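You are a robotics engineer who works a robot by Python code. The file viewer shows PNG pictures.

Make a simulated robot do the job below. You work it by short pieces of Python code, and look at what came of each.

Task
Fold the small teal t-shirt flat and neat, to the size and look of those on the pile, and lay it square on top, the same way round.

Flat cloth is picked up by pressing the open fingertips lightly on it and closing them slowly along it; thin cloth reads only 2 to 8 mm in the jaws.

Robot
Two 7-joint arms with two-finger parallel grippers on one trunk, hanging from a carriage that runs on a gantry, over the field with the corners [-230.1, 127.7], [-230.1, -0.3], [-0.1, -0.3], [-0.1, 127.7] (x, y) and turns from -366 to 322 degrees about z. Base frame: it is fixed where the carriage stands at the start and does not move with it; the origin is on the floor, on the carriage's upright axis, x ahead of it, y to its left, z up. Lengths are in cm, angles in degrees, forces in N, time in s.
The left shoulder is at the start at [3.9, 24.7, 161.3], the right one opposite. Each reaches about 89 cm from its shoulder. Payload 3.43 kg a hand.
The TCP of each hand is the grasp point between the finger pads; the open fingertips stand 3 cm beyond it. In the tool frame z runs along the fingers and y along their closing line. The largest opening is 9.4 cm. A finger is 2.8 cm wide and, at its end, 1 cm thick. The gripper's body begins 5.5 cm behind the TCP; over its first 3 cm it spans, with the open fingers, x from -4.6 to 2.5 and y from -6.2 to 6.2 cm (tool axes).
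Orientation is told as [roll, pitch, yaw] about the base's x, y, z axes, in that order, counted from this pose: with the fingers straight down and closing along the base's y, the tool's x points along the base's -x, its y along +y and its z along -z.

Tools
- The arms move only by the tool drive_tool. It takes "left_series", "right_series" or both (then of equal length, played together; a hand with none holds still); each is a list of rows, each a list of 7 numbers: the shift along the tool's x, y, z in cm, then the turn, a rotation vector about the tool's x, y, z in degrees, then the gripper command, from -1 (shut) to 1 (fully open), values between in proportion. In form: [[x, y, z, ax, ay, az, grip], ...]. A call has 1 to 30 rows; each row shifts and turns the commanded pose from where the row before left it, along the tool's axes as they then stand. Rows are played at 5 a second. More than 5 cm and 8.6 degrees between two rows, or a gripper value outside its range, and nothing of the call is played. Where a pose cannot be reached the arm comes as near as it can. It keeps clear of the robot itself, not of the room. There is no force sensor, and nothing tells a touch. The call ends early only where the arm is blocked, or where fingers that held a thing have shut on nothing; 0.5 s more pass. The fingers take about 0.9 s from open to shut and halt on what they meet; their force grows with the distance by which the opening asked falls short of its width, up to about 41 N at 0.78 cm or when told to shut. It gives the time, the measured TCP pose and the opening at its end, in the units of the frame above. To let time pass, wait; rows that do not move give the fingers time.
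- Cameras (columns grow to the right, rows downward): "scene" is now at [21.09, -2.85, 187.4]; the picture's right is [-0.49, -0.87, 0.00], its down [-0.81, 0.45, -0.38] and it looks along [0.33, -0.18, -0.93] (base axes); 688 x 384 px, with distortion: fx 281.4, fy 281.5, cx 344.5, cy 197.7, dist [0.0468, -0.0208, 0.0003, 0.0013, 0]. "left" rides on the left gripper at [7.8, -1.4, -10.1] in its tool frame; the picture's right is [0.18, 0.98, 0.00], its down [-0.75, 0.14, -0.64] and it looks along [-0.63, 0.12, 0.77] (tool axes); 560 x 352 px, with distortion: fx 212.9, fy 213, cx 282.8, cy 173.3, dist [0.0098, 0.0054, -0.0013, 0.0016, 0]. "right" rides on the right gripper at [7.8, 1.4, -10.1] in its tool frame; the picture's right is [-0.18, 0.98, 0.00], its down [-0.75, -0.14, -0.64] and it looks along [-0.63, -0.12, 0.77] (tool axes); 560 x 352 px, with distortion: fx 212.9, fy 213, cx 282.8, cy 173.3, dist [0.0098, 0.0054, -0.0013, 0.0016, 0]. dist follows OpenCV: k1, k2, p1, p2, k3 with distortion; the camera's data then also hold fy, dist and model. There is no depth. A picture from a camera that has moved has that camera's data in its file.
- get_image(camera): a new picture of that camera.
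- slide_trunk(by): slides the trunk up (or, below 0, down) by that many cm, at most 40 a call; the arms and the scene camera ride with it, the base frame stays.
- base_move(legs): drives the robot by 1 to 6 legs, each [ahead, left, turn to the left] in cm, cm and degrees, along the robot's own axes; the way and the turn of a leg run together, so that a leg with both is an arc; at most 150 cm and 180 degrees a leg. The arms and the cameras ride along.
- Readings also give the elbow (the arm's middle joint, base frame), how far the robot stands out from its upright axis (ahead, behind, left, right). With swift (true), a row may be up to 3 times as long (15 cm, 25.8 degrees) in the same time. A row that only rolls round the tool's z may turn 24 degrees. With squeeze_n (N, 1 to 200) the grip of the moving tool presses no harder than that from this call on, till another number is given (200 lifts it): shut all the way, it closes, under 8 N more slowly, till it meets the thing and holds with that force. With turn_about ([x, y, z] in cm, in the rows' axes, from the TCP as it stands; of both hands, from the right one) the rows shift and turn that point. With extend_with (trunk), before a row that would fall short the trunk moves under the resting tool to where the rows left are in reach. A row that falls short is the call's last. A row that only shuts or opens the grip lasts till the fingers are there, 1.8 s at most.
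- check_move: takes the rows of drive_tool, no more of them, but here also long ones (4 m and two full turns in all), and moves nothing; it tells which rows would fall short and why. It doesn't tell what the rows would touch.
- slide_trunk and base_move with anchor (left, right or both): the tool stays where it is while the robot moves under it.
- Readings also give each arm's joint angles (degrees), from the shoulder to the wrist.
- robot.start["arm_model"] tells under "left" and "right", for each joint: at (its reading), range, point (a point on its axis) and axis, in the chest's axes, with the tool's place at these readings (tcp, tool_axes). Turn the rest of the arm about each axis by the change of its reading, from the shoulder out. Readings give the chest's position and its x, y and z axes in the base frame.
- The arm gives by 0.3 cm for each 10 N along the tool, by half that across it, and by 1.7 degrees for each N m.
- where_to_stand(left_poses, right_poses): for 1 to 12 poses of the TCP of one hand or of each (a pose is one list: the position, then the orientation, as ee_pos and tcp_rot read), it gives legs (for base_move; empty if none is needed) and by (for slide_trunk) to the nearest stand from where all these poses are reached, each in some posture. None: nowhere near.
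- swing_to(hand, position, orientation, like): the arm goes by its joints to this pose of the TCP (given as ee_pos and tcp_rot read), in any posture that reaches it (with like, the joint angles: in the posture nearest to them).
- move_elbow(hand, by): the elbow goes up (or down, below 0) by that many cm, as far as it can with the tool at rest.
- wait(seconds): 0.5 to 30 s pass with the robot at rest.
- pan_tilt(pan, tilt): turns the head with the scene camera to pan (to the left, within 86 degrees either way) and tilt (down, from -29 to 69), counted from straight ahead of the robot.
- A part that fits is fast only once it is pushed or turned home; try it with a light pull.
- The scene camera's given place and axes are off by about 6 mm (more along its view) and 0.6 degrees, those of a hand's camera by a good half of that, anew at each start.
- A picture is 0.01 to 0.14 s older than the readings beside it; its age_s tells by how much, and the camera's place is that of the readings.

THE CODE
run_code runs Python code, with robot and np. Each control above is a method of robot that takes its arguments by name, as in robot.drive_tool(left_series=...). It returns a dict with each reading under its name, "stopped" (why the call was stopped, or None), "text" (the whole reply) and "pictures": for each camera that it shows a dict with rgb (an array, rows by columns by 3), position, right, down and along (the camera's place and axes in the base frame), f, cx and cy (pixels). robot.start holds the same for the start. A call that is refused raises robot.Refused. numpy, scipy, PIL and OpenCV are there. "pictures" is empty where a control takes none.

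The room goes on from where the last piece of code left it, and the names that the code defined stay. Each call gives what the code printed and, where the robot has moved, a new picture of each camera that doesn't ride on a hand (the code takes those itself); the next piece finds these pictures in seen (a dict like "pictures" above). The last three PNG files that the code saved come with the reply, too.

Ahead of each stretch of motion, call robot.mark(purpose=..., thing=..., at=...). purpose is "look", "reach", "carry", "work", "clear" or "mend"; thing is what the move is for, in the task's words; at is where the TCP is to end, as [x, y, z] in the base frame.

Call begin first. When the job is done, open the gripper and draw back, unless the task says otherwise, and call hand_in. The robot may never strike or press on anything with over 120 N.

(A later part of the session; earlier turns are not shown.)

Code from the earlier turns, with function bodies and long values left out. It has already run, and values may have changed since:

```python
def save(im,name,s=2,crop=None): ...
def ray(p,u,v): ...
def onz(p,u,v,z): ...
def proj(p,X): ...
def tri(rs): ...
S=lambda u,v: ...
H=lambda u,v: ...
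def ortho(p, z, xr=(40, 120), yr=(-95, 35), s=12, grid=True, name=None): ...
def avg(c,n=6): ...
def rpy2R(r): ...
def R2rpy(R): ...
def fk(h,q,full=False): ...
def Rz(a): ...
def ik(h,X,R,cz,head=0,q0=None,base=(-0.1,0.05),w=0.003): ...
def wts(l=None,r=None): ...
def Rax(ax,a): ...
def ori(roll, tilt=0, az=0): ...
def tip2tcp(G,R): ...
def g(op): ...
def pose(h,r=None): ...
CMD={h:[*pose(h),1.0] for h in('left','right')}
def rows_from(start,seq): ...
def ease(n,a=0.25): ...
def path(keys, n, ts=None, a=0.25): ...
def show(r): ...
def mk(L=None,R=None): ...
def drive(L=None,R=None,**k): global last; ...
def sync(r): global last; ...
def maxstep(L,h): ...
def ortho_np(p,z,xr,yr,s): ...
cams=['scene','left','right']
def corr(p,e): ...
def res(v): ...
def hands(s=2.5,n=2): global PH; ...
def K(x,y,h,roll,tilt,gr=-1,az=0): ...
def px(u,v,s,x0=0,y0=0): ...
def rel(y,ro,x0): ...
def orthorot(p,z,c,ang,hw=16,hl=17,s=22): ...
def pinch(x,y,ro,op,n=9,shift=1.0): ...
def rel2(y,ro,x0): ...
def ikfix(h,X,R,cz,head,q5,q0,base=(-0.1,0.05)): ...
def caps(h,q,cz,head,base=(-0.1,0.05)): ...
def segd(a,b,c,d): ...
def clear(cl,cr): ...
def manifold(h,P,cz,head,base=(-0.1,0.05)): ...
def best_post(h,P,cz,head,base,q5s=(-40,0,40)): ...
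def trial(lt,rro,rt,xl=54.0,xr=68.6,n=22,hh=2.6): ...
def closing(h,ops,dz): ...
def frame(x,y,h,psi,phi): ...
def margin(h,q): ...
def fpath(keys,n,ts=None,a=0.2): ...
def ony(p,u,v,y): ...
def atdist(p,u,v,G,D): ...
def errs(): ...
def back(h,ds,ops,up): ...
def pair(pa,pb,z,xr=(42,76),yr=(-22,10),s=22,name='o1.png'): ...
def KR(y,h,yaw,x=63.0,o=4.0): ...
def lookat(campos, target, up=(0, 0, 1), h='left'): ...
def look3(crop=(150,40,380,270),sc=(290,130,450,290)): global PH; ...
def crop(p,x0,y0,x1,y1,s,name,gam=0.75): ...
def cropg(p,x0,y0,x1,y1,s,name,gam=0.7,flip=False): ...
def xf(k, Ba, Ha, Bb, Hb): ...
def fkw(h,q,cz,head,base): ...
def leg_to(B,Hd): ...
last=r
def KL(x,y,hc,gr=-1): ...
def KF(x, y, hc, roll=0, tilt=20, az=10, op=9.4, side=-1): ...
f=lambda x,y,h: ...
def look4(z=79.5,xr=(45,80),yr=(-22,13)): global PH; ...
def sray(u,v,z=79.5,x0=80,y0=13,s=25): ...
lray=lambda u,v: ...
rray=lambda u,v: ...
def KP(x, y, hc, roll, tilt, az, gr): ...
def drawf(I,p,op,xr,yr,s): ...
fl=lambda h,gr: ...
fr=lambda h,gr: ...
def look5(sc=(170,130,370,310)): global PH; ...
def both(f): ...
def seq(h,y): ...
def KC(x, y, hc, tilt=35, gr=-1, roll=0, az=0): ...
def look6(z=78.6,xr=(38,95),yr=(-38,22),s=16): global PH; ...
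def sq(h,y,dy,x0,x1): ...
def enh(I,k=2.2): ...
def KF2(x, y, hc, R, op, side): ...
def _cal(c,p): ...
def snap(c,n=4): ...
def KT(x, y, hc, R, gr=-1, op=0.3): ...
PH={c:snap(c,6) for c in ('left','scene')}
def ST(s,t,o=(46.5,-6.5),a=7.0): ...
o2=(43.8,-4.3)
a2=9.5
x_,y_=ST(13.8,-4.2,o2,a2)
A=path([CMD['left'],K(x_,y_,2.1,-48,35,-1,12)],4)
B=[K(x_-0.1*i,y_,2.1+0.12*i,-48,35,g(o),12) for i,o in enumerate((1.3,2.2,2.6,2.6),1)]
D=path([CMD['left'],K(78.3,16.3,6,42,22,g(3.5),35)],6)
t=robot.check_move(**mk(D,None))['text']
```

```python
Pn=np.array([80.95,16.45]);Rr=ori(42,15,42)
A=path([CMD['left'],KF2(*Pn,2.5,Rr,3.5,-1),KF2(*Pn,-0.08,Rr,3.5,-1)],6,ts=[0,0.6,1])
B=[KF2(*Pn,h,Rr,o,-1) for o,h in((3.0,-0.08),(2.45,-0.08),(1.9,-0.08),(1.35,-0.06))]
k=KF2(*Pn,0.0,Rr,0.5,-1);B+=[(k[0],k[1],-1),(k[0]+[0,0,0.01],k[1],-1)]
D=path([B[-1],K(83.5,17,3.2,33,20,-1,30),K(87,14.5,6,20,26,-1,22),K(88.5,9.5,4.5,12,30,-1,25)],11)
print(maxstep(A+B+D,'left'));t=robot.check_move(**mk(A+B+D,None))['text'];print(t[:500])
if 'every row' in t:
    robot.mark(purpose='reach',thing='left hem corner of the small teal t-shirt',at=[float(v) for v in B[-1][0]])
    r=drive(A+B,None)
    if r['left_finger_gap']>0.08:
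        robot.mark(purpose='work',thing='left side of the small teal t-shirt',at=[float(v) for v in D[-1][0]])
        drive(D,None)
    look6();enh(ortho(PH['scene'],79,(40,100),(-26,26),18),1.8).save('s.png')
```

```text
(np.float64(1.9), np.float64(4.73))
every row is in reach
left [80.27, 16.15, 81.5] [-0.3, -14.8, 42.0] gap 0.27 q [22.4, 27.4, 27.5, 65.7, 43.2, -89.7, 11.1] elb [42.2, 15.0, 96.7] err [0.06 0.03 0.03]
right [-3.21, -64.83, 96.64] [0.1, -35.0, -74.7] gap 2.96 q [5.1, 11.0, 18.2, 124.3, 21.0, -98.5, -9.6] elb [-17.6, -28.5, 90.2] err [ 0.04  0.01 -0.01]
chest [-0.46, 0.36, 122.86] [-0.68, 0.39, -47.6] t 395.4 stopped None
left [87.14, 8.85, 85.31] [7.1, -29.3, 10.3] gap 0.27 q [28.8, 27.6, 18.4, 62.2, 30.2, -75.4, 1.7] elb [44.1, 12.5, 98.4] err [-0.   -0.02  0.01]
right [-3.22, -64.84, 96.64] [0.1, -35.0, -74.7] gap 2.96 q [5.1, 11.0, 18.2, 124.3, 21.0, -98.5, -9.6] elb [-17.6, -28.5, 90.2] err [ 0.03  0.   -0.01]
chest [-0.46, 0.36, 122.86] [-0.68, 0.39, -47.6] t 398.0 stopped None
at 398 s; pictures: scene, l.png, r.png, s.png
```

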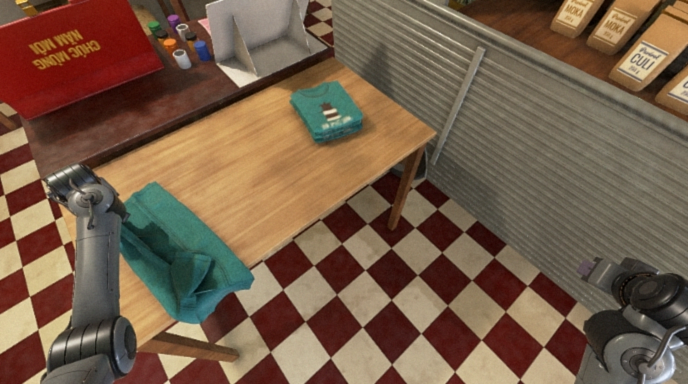

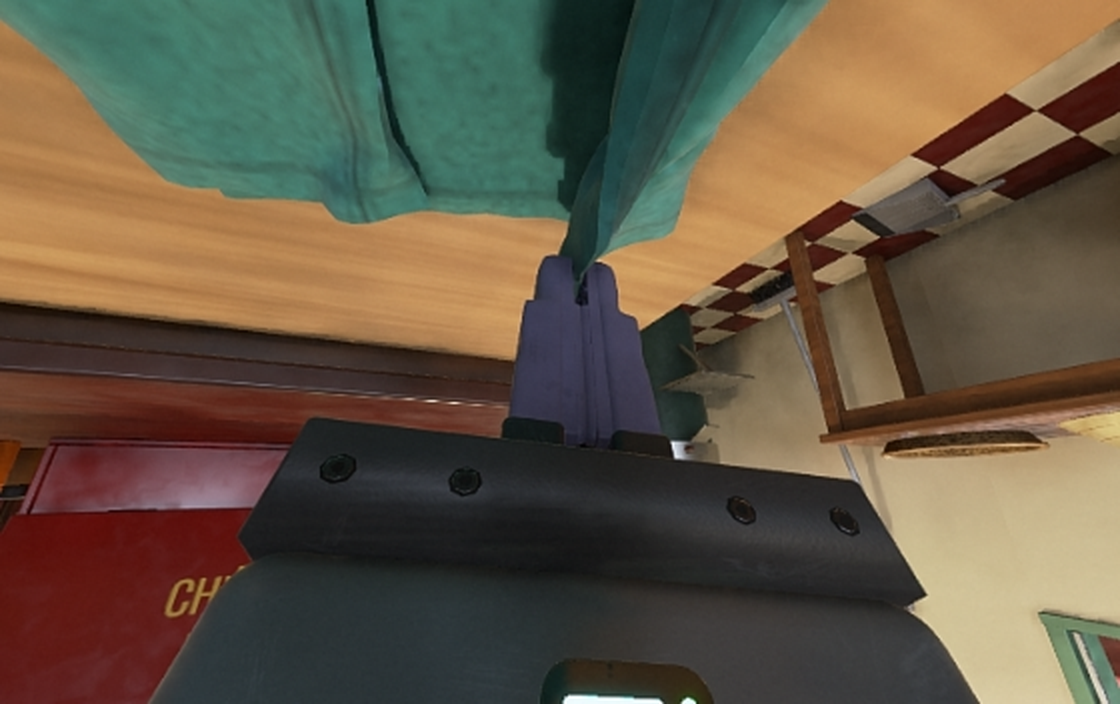

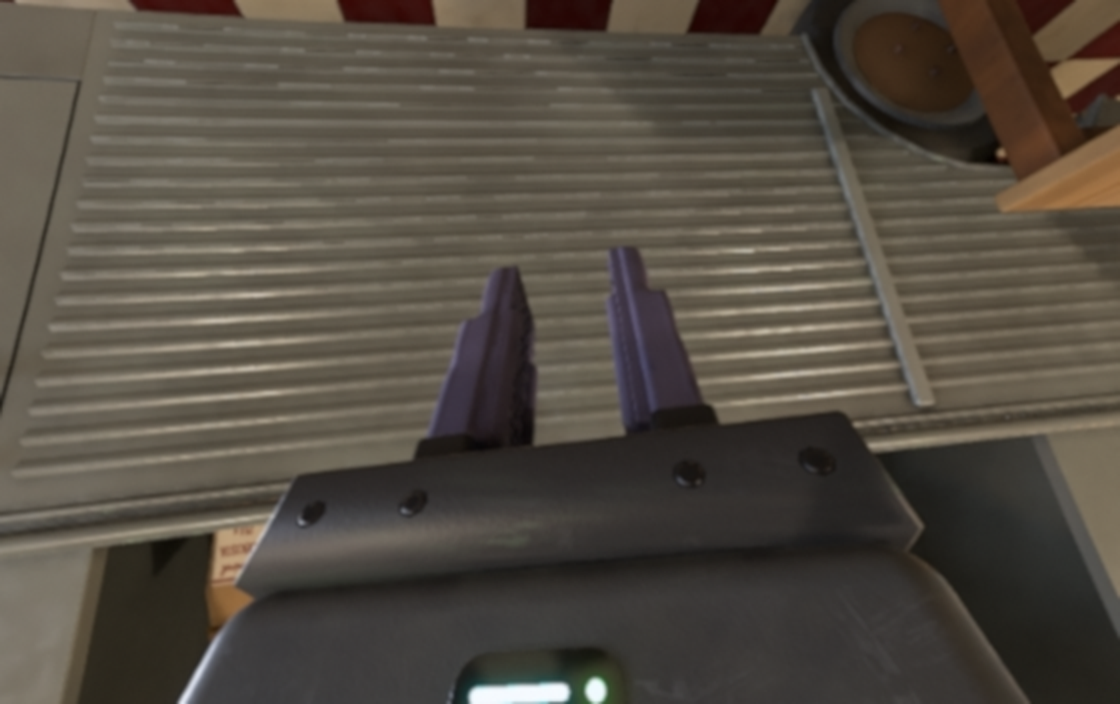

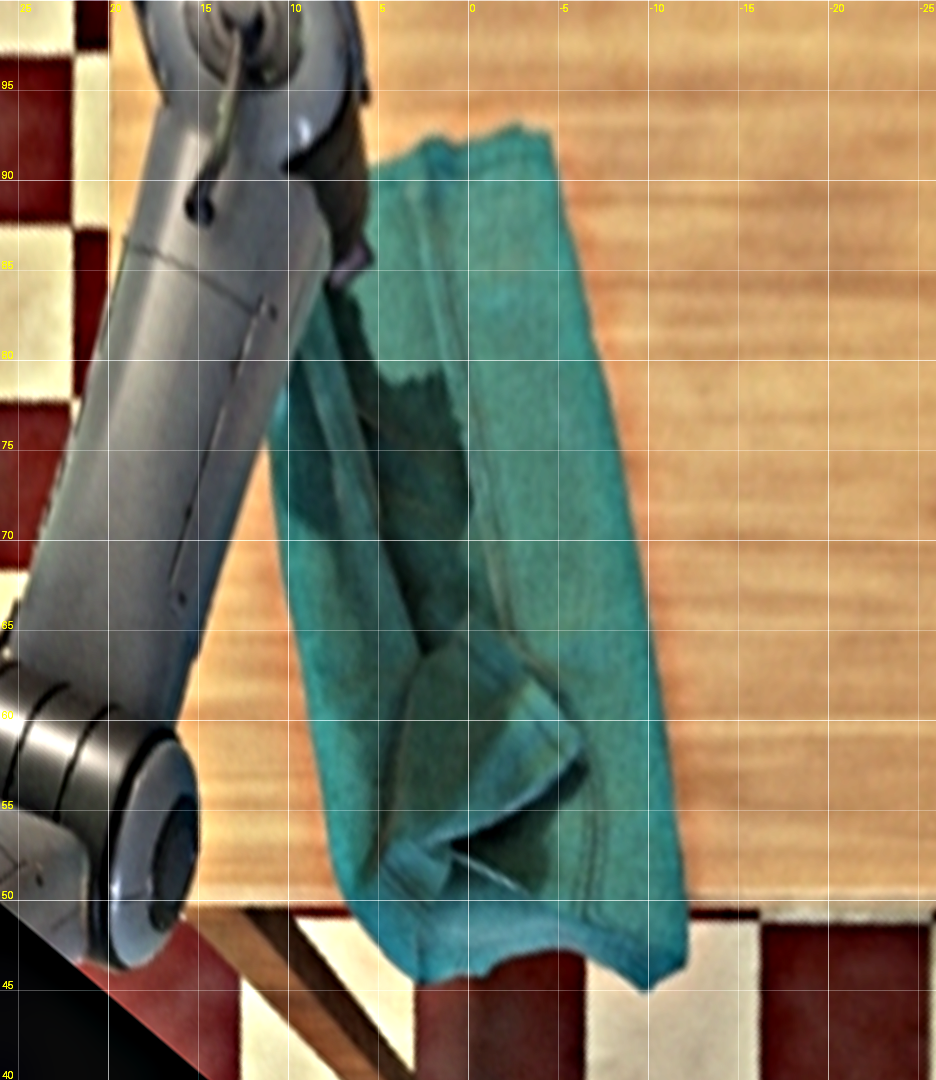

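```python
print([onz(PH['left'],u/2,v/2,79.0)[:2].round(1).tolist() for u,v in((830,0),(722,122),(690,180),(675,232))])
print([onz(PH['left'],u/2,v/2,78.5)[:2].round(1).tolist() for u,v in((565,218),(430,210),(165,182),(0,12))])
```

```text
[[79.9, 12.3], [83.5, 12.3], [85.9, 13.0], [88.7, 14.5]]
[[90.1, 9.9], [91.7, 4.6], [93.7, -4.5], [88.1, -5.6]]
at 398 s; pictures: none, as the robot has not moved
```

```python
Ra=ori(11,28,35);Rb=ori(1,30,22)
A=path([CMD['left'],KT(87.7,8.3,1.2,Ra),KT(87.6,8.1,-0.12,Ra)],5)
B=path([A[-1],KT(89.6,2.3,-0.12,Rb)],8)
Cc=[KT(89.6,2.3,0.45,Rb)]+[KT(89.6,2.3-0.25*i,0.5+0.12*i,Rb,g(o),o) for i,o in enumerate((1.3,2.4,3.0,3.0),1)]
D=path([Cc[-1],K(87.5,-0.5,6,0,30,g(3),15),K(72,22,14,10,36,g(3),15)],13,ts=[0,0.28,1])
print(maxstep(A+B+Cc+D,'left'));t=robot.check_move(**mk(A+B+Cc+D[:12],None))['text'];print(t[:500])
if 'every row' in t and maxstep(A+B+Cc+D,'left')[0]<5:
    robot.mark(purpose='work',thing='left side of the small teal t-shirt',at=[float(v) for v in B[-1][0]])
    drive(A+B,None)
    robot.mark(purpose='clear',thing='left side of the small teal t-shirt',at=[float(v) for v in D[-1][0]])
    drive(Cc+D,None)
    look6();enh(ortho(PH['scene'],79,(40,100),(-26,26),18),1.8).save('s.png')
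```

```text
(np.float64(4.94), np.float64(2.82))
every row is in reach
left [88.24, 1.78, 81.7] [11.9, -27.8, -1.9] gap 0.27 q [36.5, 25.4, 11.0, 48.5, 24.4, -67.9, 2.5] elb [45.4, 8.8, 100.3] err [0.03 0.04 0.16]
right [-3.2, -64.83, 96.63] [0.1, -35.0, -74.7] gap 2.96 q [5.1, 11.0, 18.2, 124.3, 21.0, -98.5, -9.6] elb [-17.6, -28.5, 90.2] err [ 0.05  0.01 -0.02]
chest [-0.45, 0.37, 122.86] [-0.68, 0.39, -47.6] t 401.0 stopped None
left [70.28, 21.54, 94.63] [3.5, -35.8, 8.6] gap 2.96 q [-4.3, 19.0, 41.3, 117.0, 37.0, -93.9, -15.4] elb [30.1, 22.6, 91.4] err [-0.02 -0.    0.  ]
right [-3.23, -64.85, 96.65] [0.1, -35.0, -74.7] gap 2.96 q [5.1, 11.0, 18.2, 124.3, 21.0, -98.5, -9.6] elb [-17.6, -28.5, 90.2] err [ 0.02 -0.01  0.  ]
chest [-0.48, 0.34, 122.86] [-0.68, 0.39, -47.6] t 405.2 stopped None
at 405 s; pictures: scene, l.png, r.png, s.png
```

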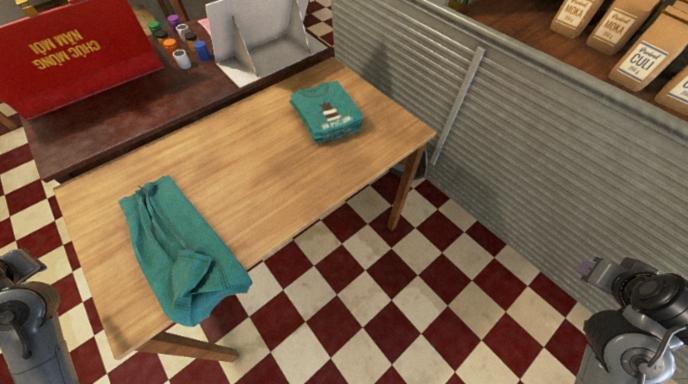

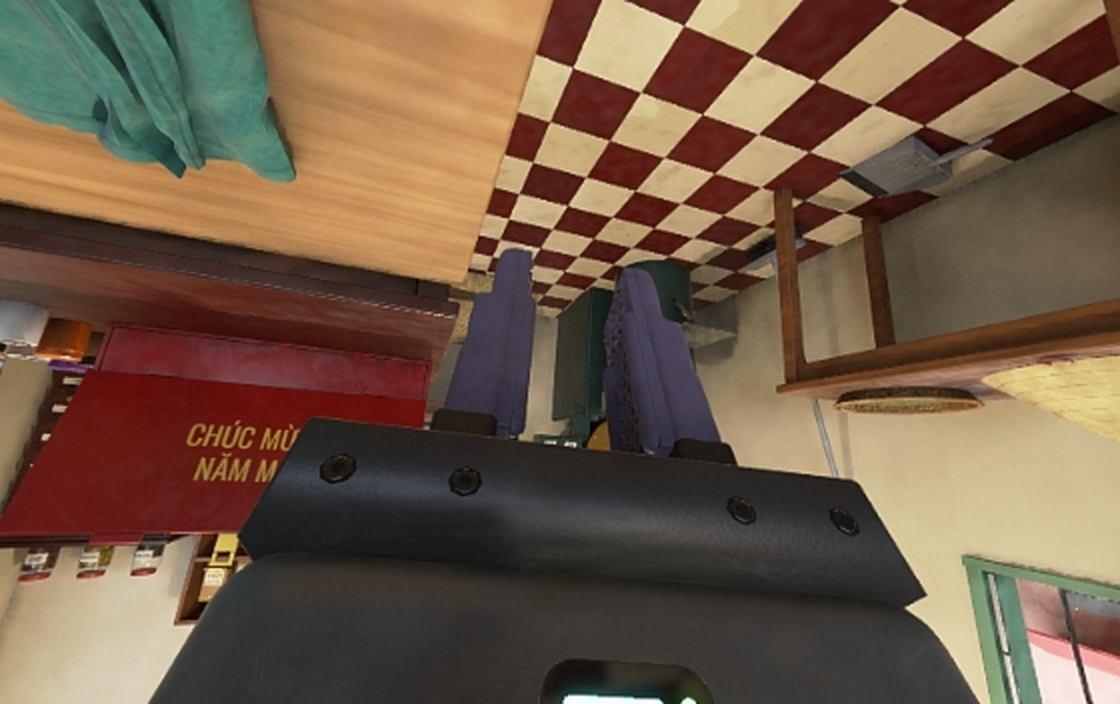

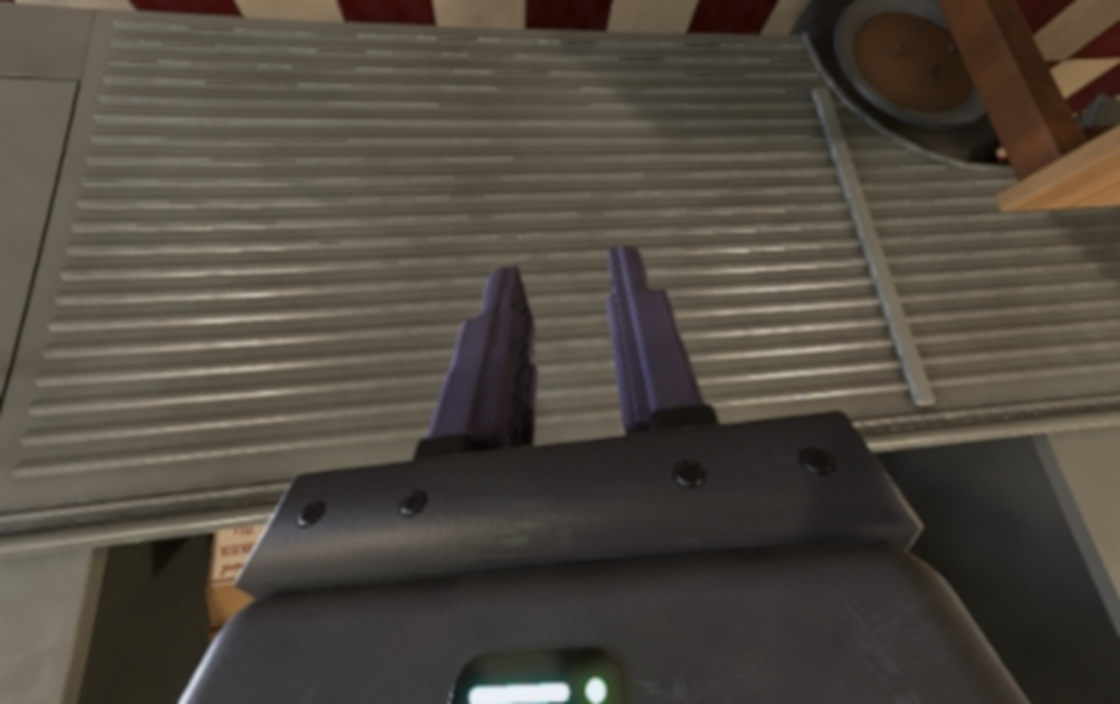

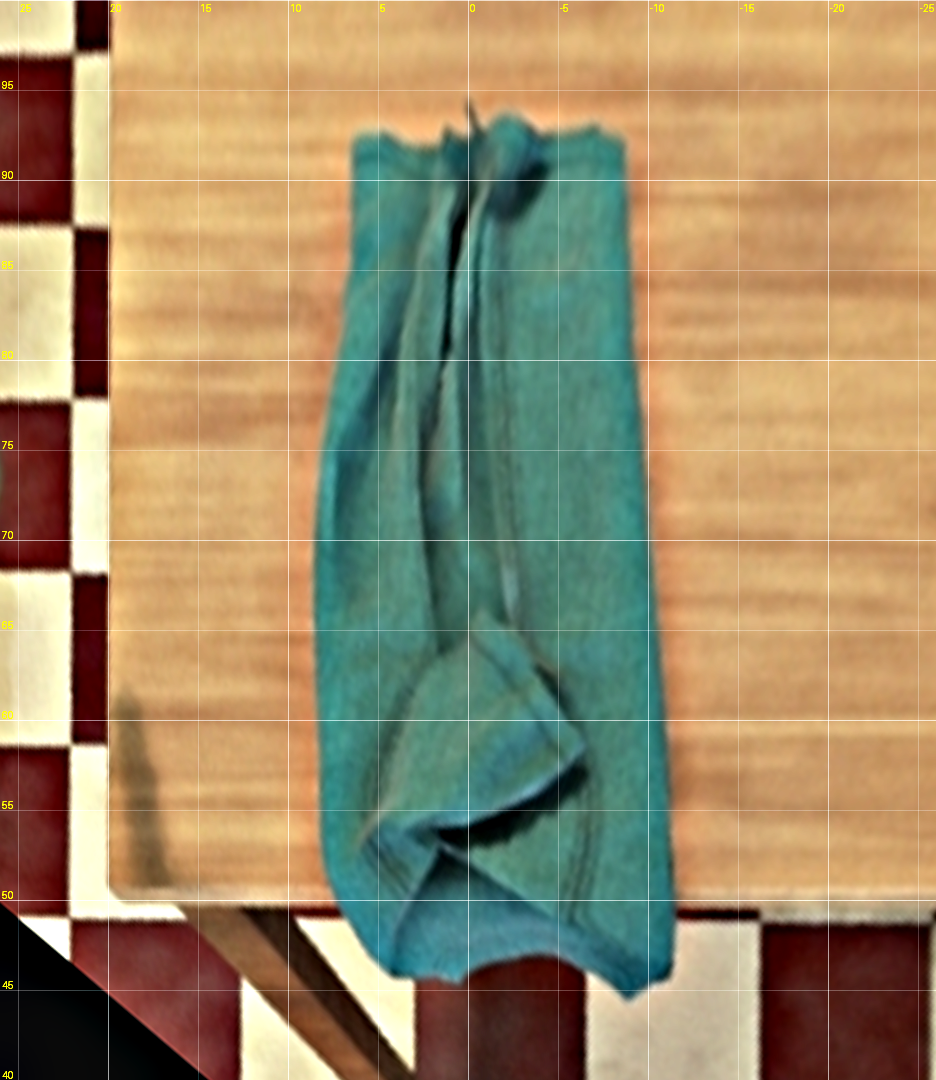

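```python
Ra=ori(0,28,0)
A=path([CMD['left'],KT(88.5,5.5,4.5,Ra,g(0.5),0.5),KT(89.7,4.6,0.05,Ra,g(0.5),0.5)],12,ts=[0,0.75,1])
B=path([A[-1],KT(89.7,8.5,0.05,Ra,g(0.5),0.5)],6)
D=path([B[-1],K(88,9.5,5,0,30,g(0.5),0),K(74,22,13,5,36,g(3),10)],10,ts=[0,0.3,1])
print(maxstep(A+B+D,'left'));t=robot.check_move(**mk(A+B+D,None))['text'];print(t[:500])
if 'every row' in t and maxstep(A+B+D,'left')[0]<5:
    robot.mark(purpose='mend',thing='hem of the small teal t-shirt',at=[float(v) for v in B[-1][0]])
    drive(A+B+D[:3],None)
    look6();enh(ortho(PH['scene'],79,(40,100),(-26,26),18),1.8).save('s.png')
```

```text
(np.float64(4.41), np.float64(1.87))
every row is in reach
left [86.88, 9.2, 85.21] [0.0, -29.7, 0.0] gap 0.46 q [29.1, 19.8, 37.7, 68.7, 20.9, -72.4, -16.4] elb [41.9, 9.9, 96.8] err [-0.02 -0.06  0.03]
right [-3.21, -64.85, 96.65] [0.1, -35.0, -74.7] gap 2.96 q [5.1, 11.0, 18.2, 124.3, 21.0, -98.5, -9.6] elb [-17.6, -28.5, 90.2] err [ 0.04 -0.01  0.  ]
chest [-0.46, 0.35, 122.87] [-0.68, 0.39, -47.6] t 409.9 stopped None
at 410 s; pictures: scene, l.png, r.png, s.png
```

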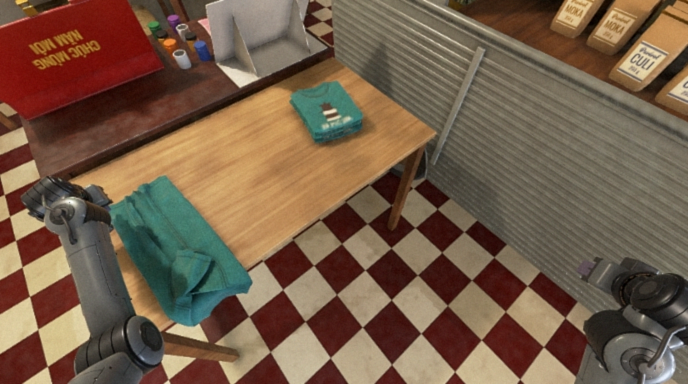

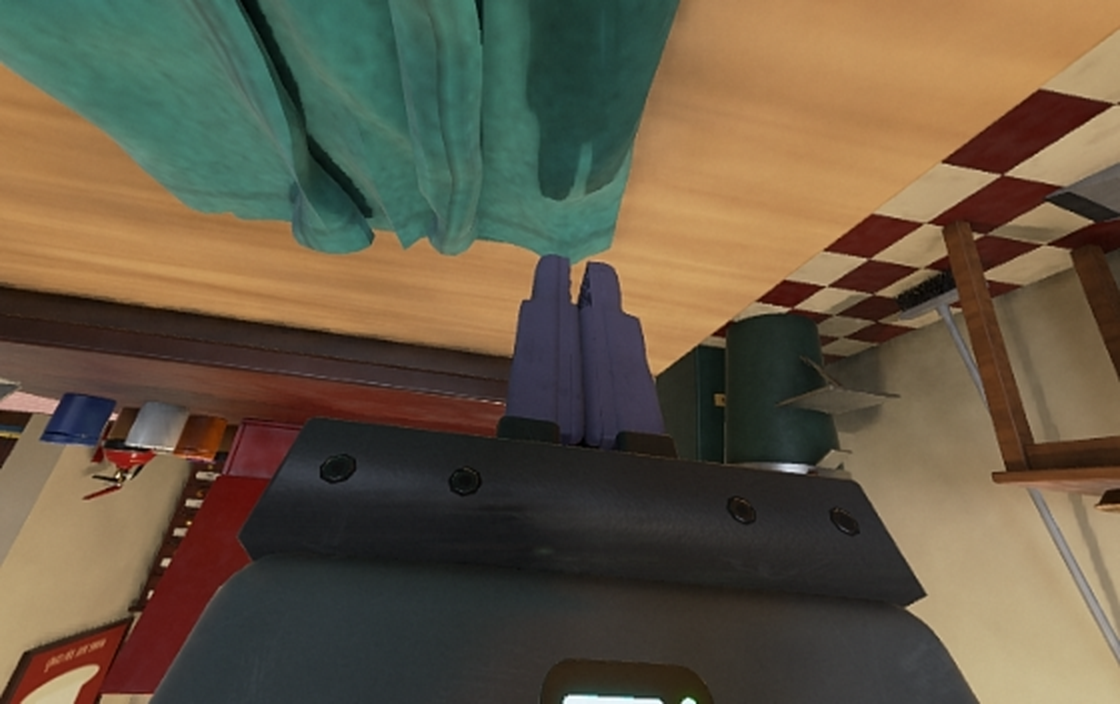

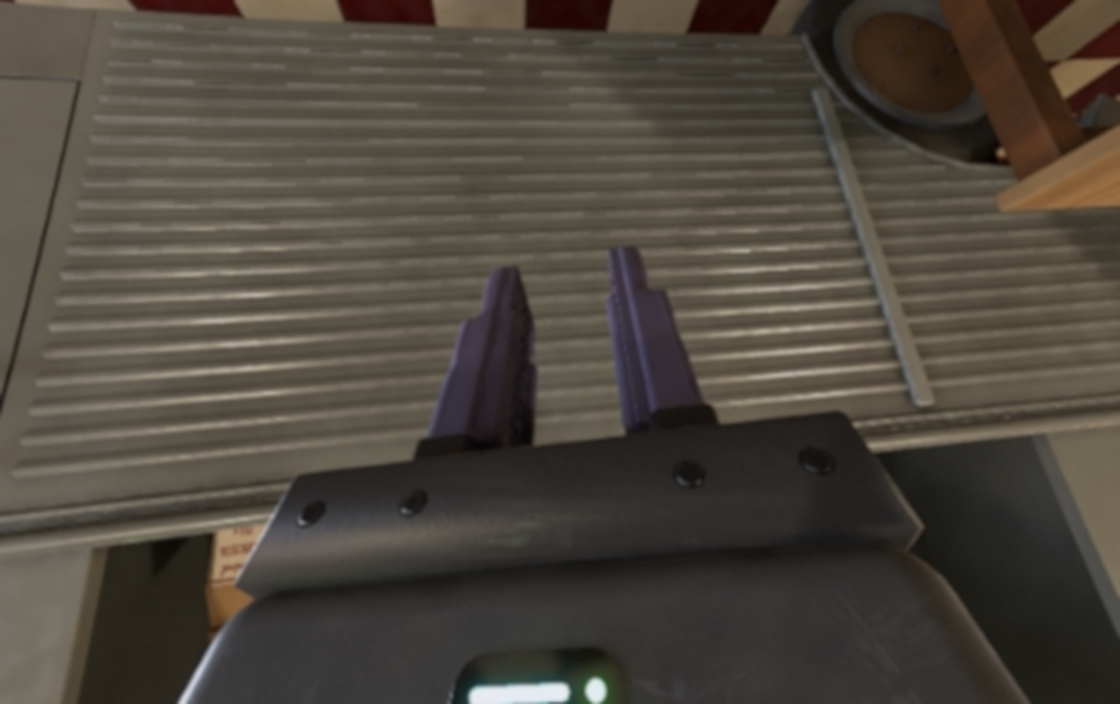

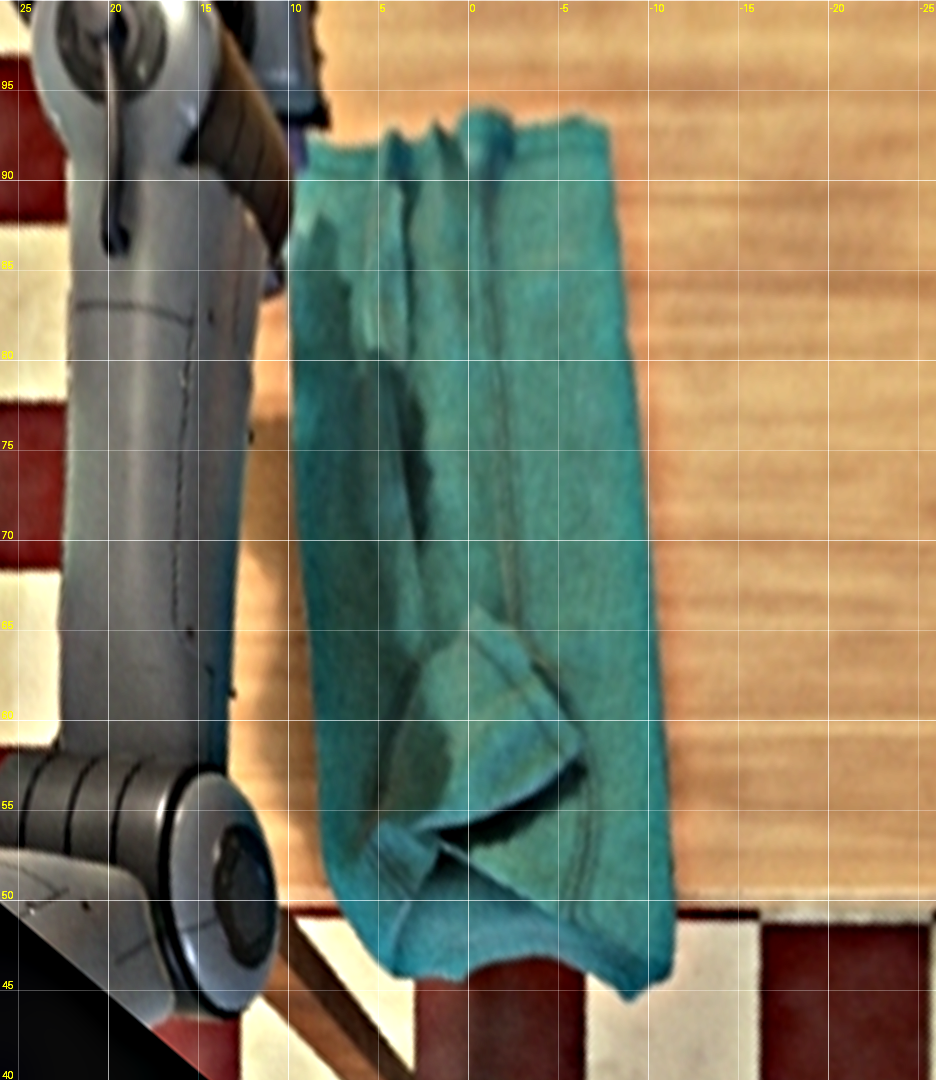

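```python
PH={c:snap(c,6) for c in ('left','scene')}
cropg(PH['left'],70,0,350,150,5,'l.png',gam=0.8,flip=True)
def sr(u,v): return sray(u,v,79,100,26,18)
for n_,rs in {'L edge hem':[ray(PH['left'],452/2,254/2),sr(393,129)],'back tip':[ray(PH['left'],404/2,248/2),sr(436,122)],'R curl':[ray(PH['left'],335/2,252/2),sr(487,107)],'R corner':[ray(PH['left'],200/2,210/2),sr(607,122)]}.items():
    X,e=tri(rs);print(n_,X.round(1),e)
cropg(PH['scene'],100,165,265,335,7,'s.png',gam=0.8)
```

```text
L edge hem [92.3  4.1 79.6] [0.11, 0.11]
back tip [93.1  1.8 79.3] [0.1, 0.1]
R curl [93.2 -1.2 79.9] [0.13, 0.13]
R corner [93.9 -7.6 78.5] [0.13, 0.13]
at 410 s; pictures: l.png, s.png
```

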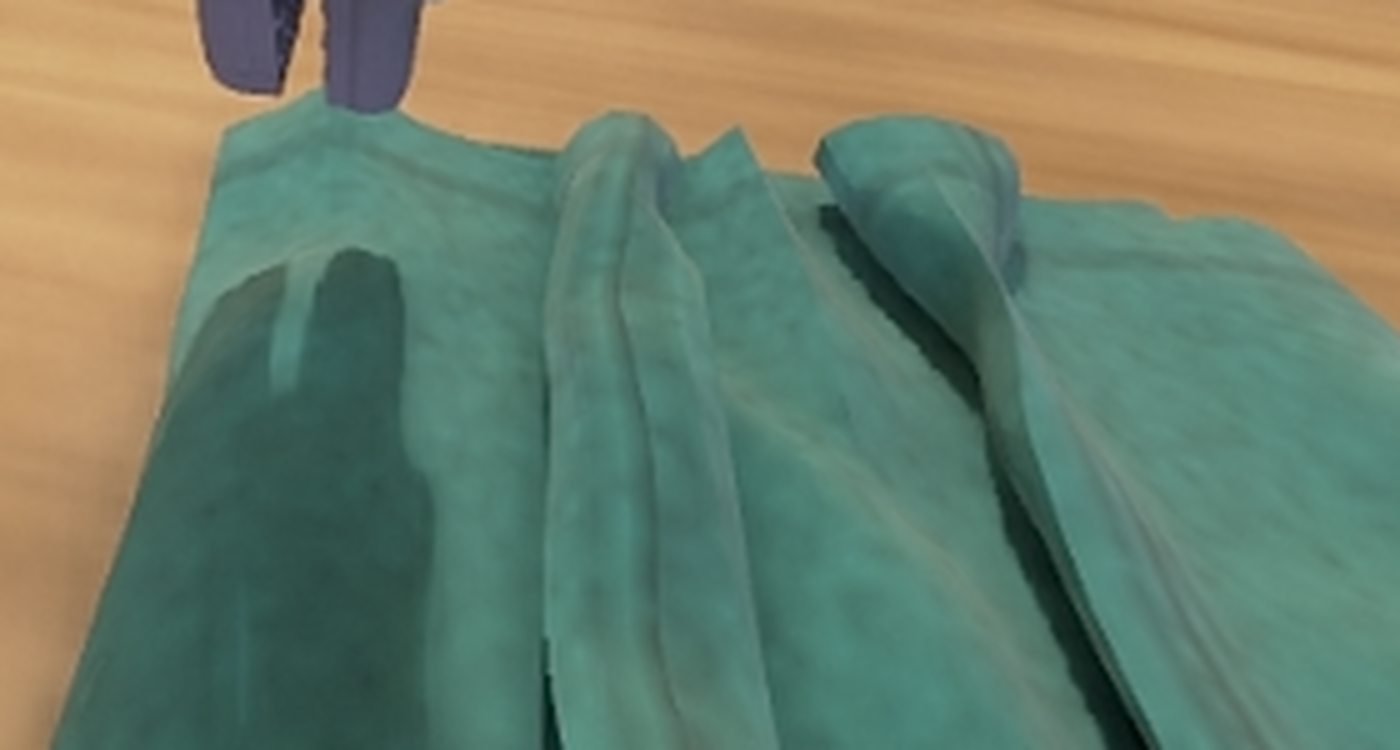

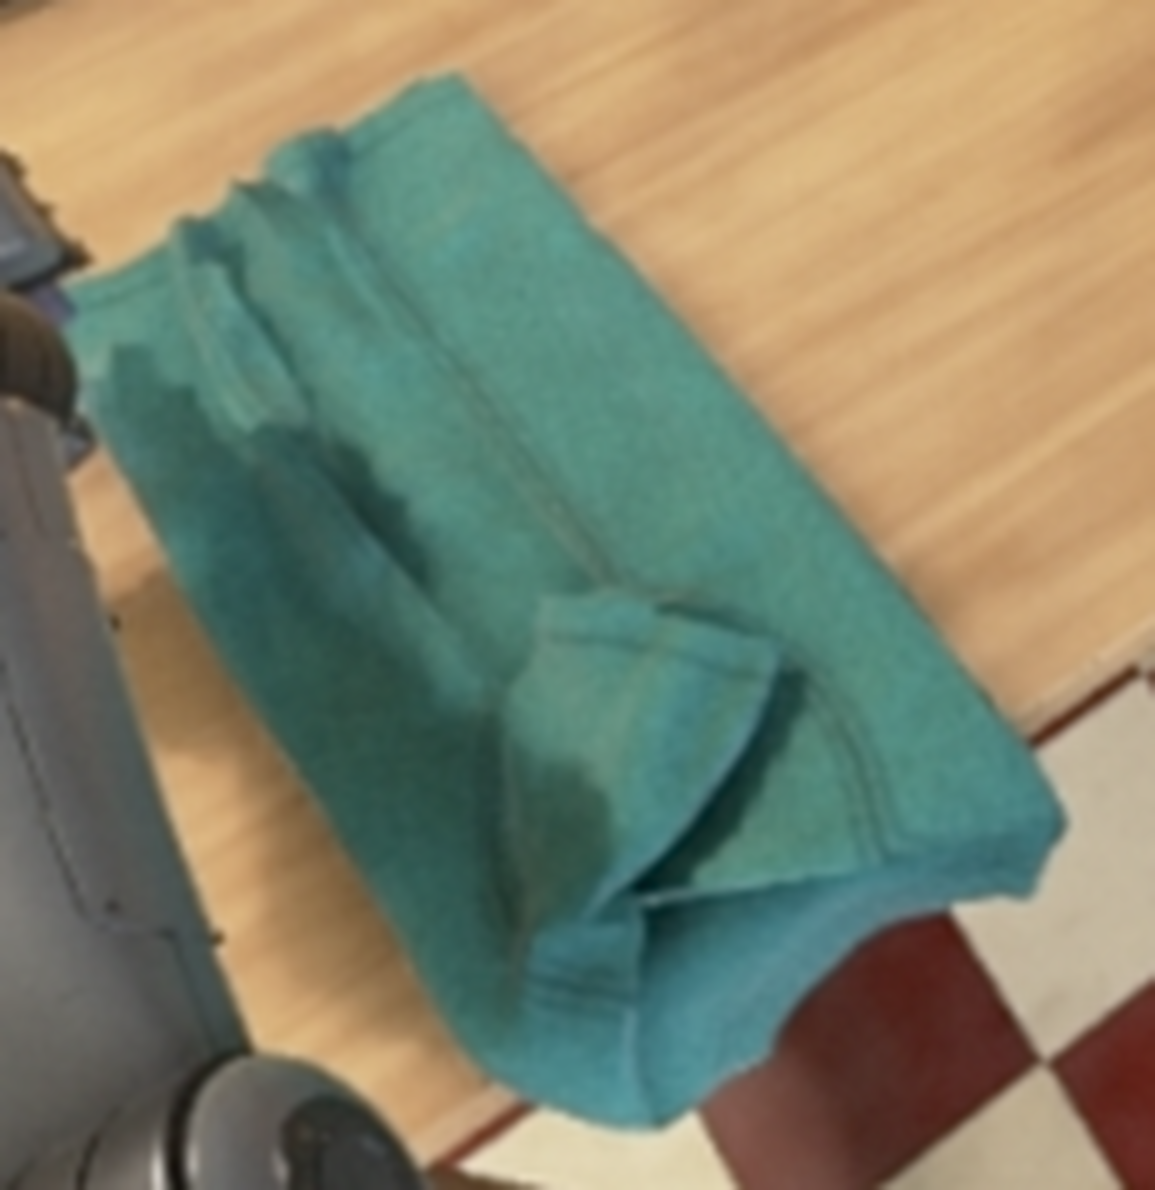

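```python
yc=-1.6;hw=6.8
def ikk(h,k,c,hd,b,q0): 
    q,e1,e2=ik(h,k[0],k[1],c,hd,q0,base=b);return q,round(float(e1),2)
for c in (122.8,116):
  qL=[29,-5,-39,54,37,5,-70];qR=[20,-6,-14,65,15,8,-90]
  for bx,x,h,t in ((-19,44,14,75),(-19,49,0,90),(-19,41,8,70),(-19,42,18,45),(-0.5,65,12,28),(-0.5,69,2,12),(-0.5,69,2,5)):
    qL,e1=ikk('left',K(x,yc+hw,h,-90,t),c,0,(bx,0.1),qL);qR,e2=ikk('right',K(x,yc-hw,h,90,t),c,0,(bx,0.1),qR)
    print(c,bx,x,h,t,qL.round(0),e1,qR.round(0),e2)
Bn=np.array([-19.0,0.1]);Hn=0.0;bnow=np.array(last['robot x, y, heading'])
kl=xf(K(44,yc+hw,14,-90,72,g(6)),Bn,Hn,bnow[:2],bnow[2]);kr=xf(K(44,yc-hw,14,90,72,g(6)),Bn,Hn,bnow[:2],bnow[2])
L_=path([CMD['left'],K(83,8,10,-10,32,g(1),-5),kl],26,ts=[0,0.12,1]);R_=path([CMD['right'],kr],26)
print(maxstep(L_,'left'),maxstep(R_,'right'));t=robot.check_move(**mk(L_,R_))['text'];print(t[:600])
```

```text
122.8 -19 44 14 75 [ 13.   3. -42.  99.  45. -34. -94.] 0.0 [   2.  -10.  -22.  103.   28.  -29. -107.] 0.0
122.8 -19 49 0 90 [ 19.  -6. -39.  52.  39.  11. -72.] 0.0 [ 12. -10. -17.  60.  20.  16. -90.] 0.0
122.8 -19 41 8 70 [  6.   1. -40.  98.  43. -32. -95.] 0.0 [  -3.  -11.  -22.  102.   27.  -27. -107.] 0.0
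122.8 -19 42 18 45 [ 36.  11. -52. 103.  46. -89. -83.] 0.0 [ 31.  12. -44. 107.  38. -88. -82.] 0.0
122.8 -0.5 65 12 28 [ 36.  -5. -33.  81.  36. -91. -93.] 0.0 [ 34.  -2. -28.  85.  30. -91. -91.] 0.0
122.8 -0.5 69 2 12 [ 49. -15. -14.  41.  20. -80. -90.] 0.0 [ 46. -12. -13.  47.  18. -82. -91.] 0.0
122.8 -0.5 69 2 5 [ 60. -16.  -8.  23.  14. -79. -85.] 0.0 [ 55. -13.  -9.  32.  15. -83. -89.] 0.0
116 -19 44 14 75 [  17.    1.  -42.  105.   50.  -43. -103.] 0.0 [   6.  -13.  -24.  110.   35.  -38. -115.] 0.0
116 -19 49 0 90 [ 18.  -0. -42.  69.  40.  -2. -77.] 0.0 [  9.  -8. -20.  76.  21.   4. -93.] 0.0
116 -19 41 8 70 [  11.    1.  -43.  105.   50.  -41. -102.] 0.0 [   0.  -11.  -25.  110.   35.  -37. -114.] 0.0
116 -19 42 18 45 [ 44.  12. -52. 106.  45. -99. -81.] 0.0 [ 38.  12. -43. 110.  34. -98. -79.] 0.0
116 -0.5 65 12 28 [  43.   -3.  -35.   84.   38. -100.  -93.] 0.0 [  40.   -1.  -29.   88.   29. -101.  -89.] 0.0
116 -0.5 69 2 12 [ 51. -14. -17.  50.  26. -90. -94.] 0.0 [ 48. -11. -16.  55.  21. -92. -92.] 0.0
116 -0.5 69 2 5 [ 58. -16. -12.  37.  22. -91. -92.] 0.0 [ 55. -12. -12.  43.  18. -94. -91.] 0.0
(np.float64(4.27), np.float64(6.54)) (np.float64(1.91), np.float64(5.38))
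every row is in reach
at 410 s; pictures: scene
```

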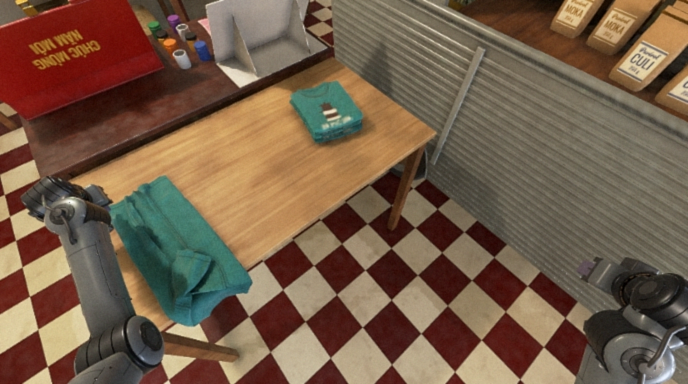

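```python
robot.mark(purpose='reach',thing='shoulders of the small teal t-shirt',at=[46,yc-hw,78.5])
drive(L_,R_)
r=robot.base_move(legs=[leg_to(Bn,Hn)]);sync(r);show(r)
L_=path([CMD['left'],K(39,yc+hw,1.0,-90,88,g(7))],7);R_=path([CMD['right'],K(39,yc-hw,1.0,90,88,g(7))],7)
t=robot.check_move(**mk(L_,R_))['text'];print(t[:600])
if 'every row' in t: drive(L_,R_)
look6();enh(ortho(PH['scene'],79,(36,100),(-26,26),16),1.8).save('s.png')
```

```text
left [43.56, -40.6, 93.26] [71.9, -0.1, -137.7] gap 6.04 q [15.5, 4.3, -44.7, 99.6, 47.1, -40.3, -93.2] elb [28.2, 5.8, 90.7] err [-0.08 -0.01  0.13]
right [33.59, -49.77, 93.15] [-71.9, 0.2, 42.4] gap 5.81 q [89.8, 25.0, -127.8, 104.9, 1.2, -74.2, 32.4] elb [-3.7, -50.8, 120.8] err [-0.01 -0.01  0.02]
chest [-0.48, 0.36, 122.86] [-0.68, 0.39, -47.6] t 415.8 stopped None
left [41.27, 4.78, 93.25] [71.9, -0.2, -90.4] gap 6.04 q [15.4, 4.3, -44.7, 99.6, 47.0, -40.3, -93.1] elb [-3.2, 25.0, 90.7] err [0. 0. 0.]
right [41.25, -8.8, 93.13] [-71.8, 0.1, 89.7] gap 5.81 q [89.8, 25.0, -127.8, 104.9, 1.2, -74.2, 32.4] elb [16.7, -36.9, 120.8] err [0. 0. 0.]
chest [-18.67, 0.14, 122.86] [-18.62, 0.15, -0.6] t 418.7 stopped None
every row is in reach
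left [36.03, 5.19, 79.3] [88.0, 0.2, -90.3] gap 7.03 q [6.5, 5.6, -51.1, 77.6, 49.9, -0.5, -75.0] elb [-8.7, 25.5, 89.4] err [ 0.03 -0.01 -0.  ]
right [36.0, -8.32, 79.42] [-88.1, 0.0, 89.9] gap 6.92 q [71.1, -7.2, -146.6, 73.3, -74.8, -94.0, 130.8] elb [15.9, -18.9, 109.6] err [-0.    0.08  0.12]
chest [-18.65, 0.13, 122.89] [-18.63, 0.14, -0.6] t 420.9 stopped None
at 421 s; pictures: scene, l.png, r.png, s.png
```

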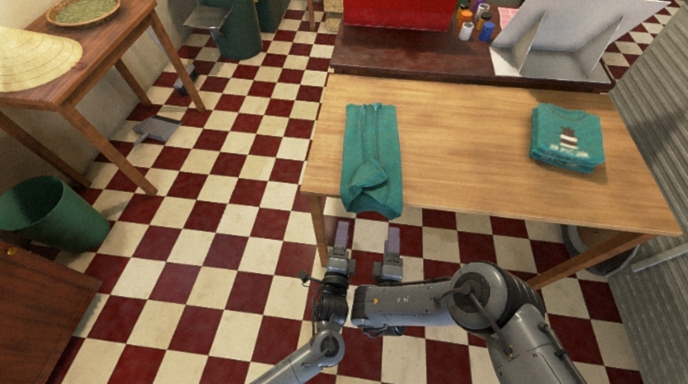

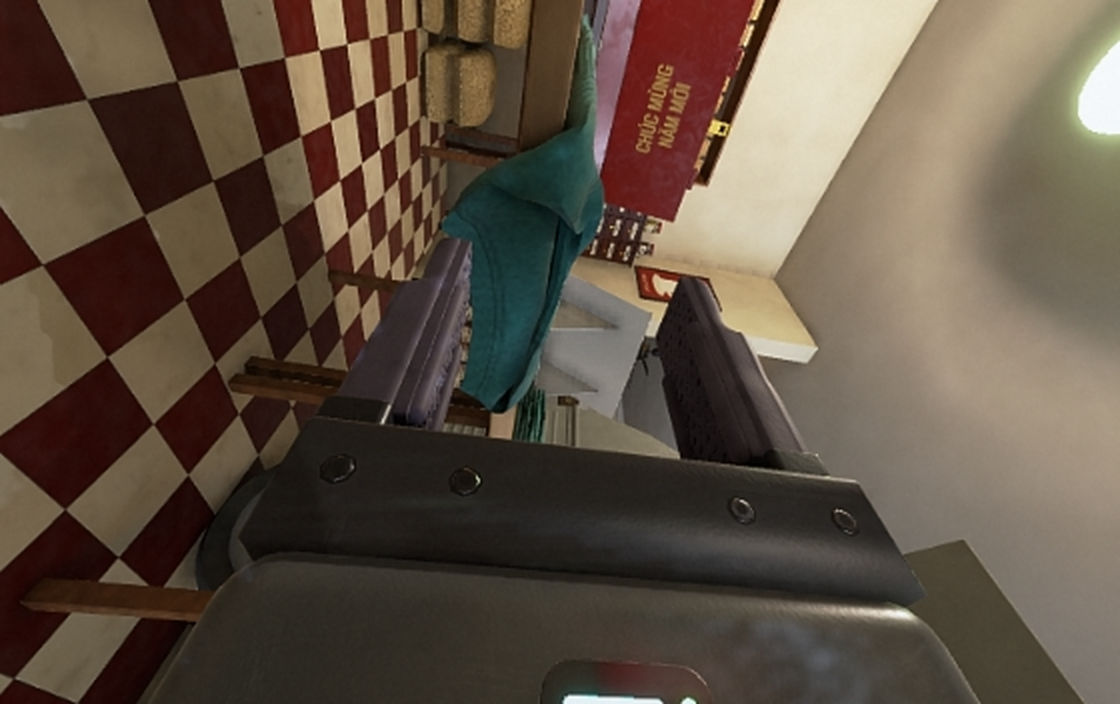

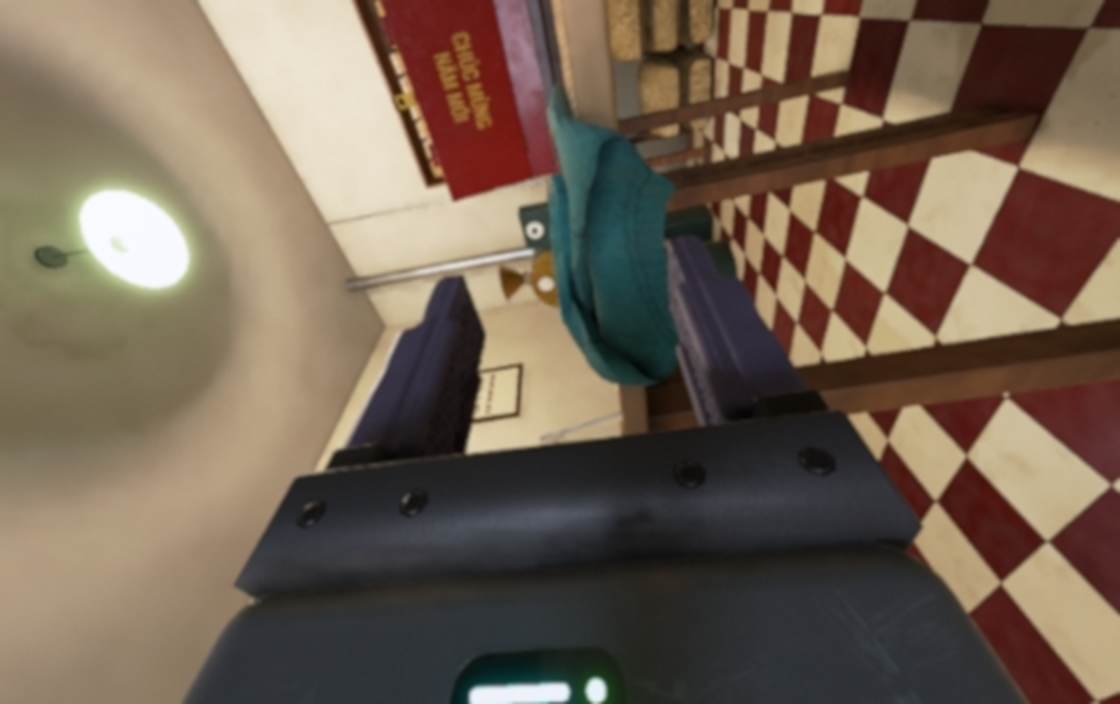

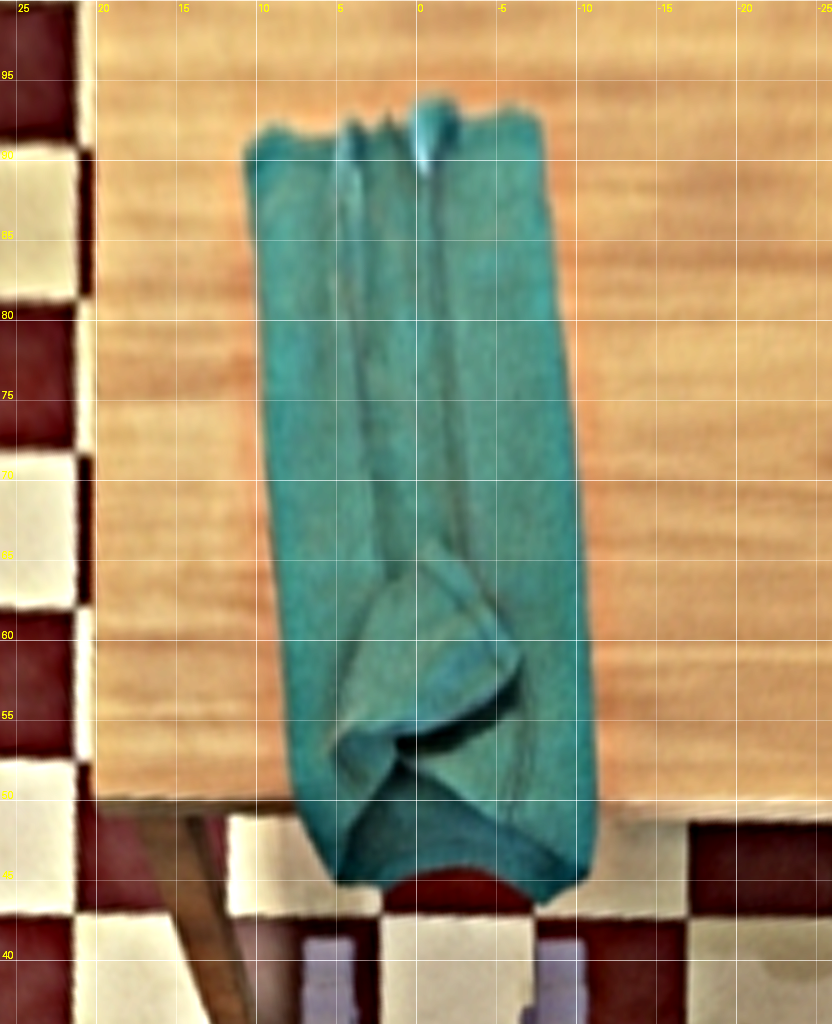

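```python
PH={c:snap(c,4) for c in cams}
robot.mark(purpose='reach',thing='shoulders of the small teal t-shirt',at=[46,yc-hw,78.5])
r=robot.move_elbow(hand='right',by=-22);last=r;show(r)
```

```text
left [36.03, 5.2, 79.31] [87.9, 0.2, -90.3] gap 7.03 q [6.5, 5.6, -51.1, 77.6, 49.8, -0.6, -75.0] elb [-8.6, 25.5, 89.4] err [0.03 0.   0.01]
right [35.99, -8.33, 79.42] [-88.0, 0.0, 89.8] gap 6.92 q [71.2, -7.2, -146.5, 73.3, -74.8, -93.9, 130.7] elb [15.9, -18.9, 109.6] err [-0.01  0.07  0.12]
chest [-18.66, 0.13, 122.89] [-18.63, 0.14, -0.6] t 421.3 stopped None
at 421 s; pictures: scene
```

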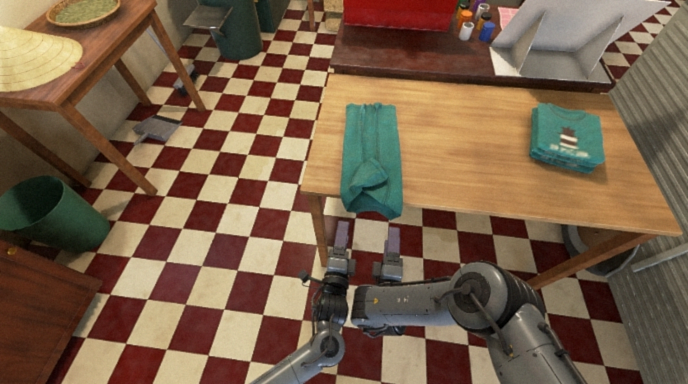

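```python
def two(keys,n,ts=None):
    return (path([CMD['left']]+[K(x,yc+hw,h,-90,t,gr) for x,h,t,gr in keys],n,ts),path([CMD['right']]+[K(x,yc-hw,h,90,t,gr) for x,h,t,gr in keys],n,ts))
L_,R_=two([(49,-2,95,1),(42,7,70,-1),(42,18,45,-1)],24)
print(robot.check_move(**mk(L_,R_))['text'][:600])
lr=lambda u,v: ray(PH['left'],u/2-0.25,v/2-0.25); rr=lambda u,v: ray(PH['right'],u/2-0.25,v/2-0.25)
def sr(u,v): return sray(u,v,79,100,26,16)
for n_,rs in {'L neck':[lr(443,228),sr(380,890)],'L corner':[lr(490,168),sr(337,880)],'R neck':[rr(675,183),sr(545,903)],'R corner':[rr(612,133),sr(590,878)]}.items():
    X,e=tri(rs);print(n_,X.round(1),e)
im=np.asarray(PH['left']['rgb'])[0:220,190:330];im=np.rot90(im,1);save(np.ascontiguousarray((255*(im/255.)**0.6).astype(np.uint8)),'l.png',6)
im=np.asarray(PH['right']['rgb'])[20:220,240:370];im=np.rot90(im,-1);save(np.ascontiguousarray((255*(im/255.)**0.6).astype(np.uint8)),'r.png',6)
```

```text
right hand would fall short: row 1, 2, 3, 4, 5, 6, 7, 8 (row 1: joint 3 at its end (1 is at the shoulder); short by 0.7 cm and 0.0 degrees; another posture of the arm reaches the last pose; with extend_with the robot looks for a place from which the rows are in reach)
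L neck [47.8  2.3 72.6] [0.13, 0.13]
L corner [47.5  5.5 74.8] [0.35, 0.35]
R neck [46.3 -8.6 73.8] [0.11, 0.11]
R corner [ 46.6 -11.3  76.4] [0.03, 0.03]
at 421 s; pictures: scene, l.png, r.png
```

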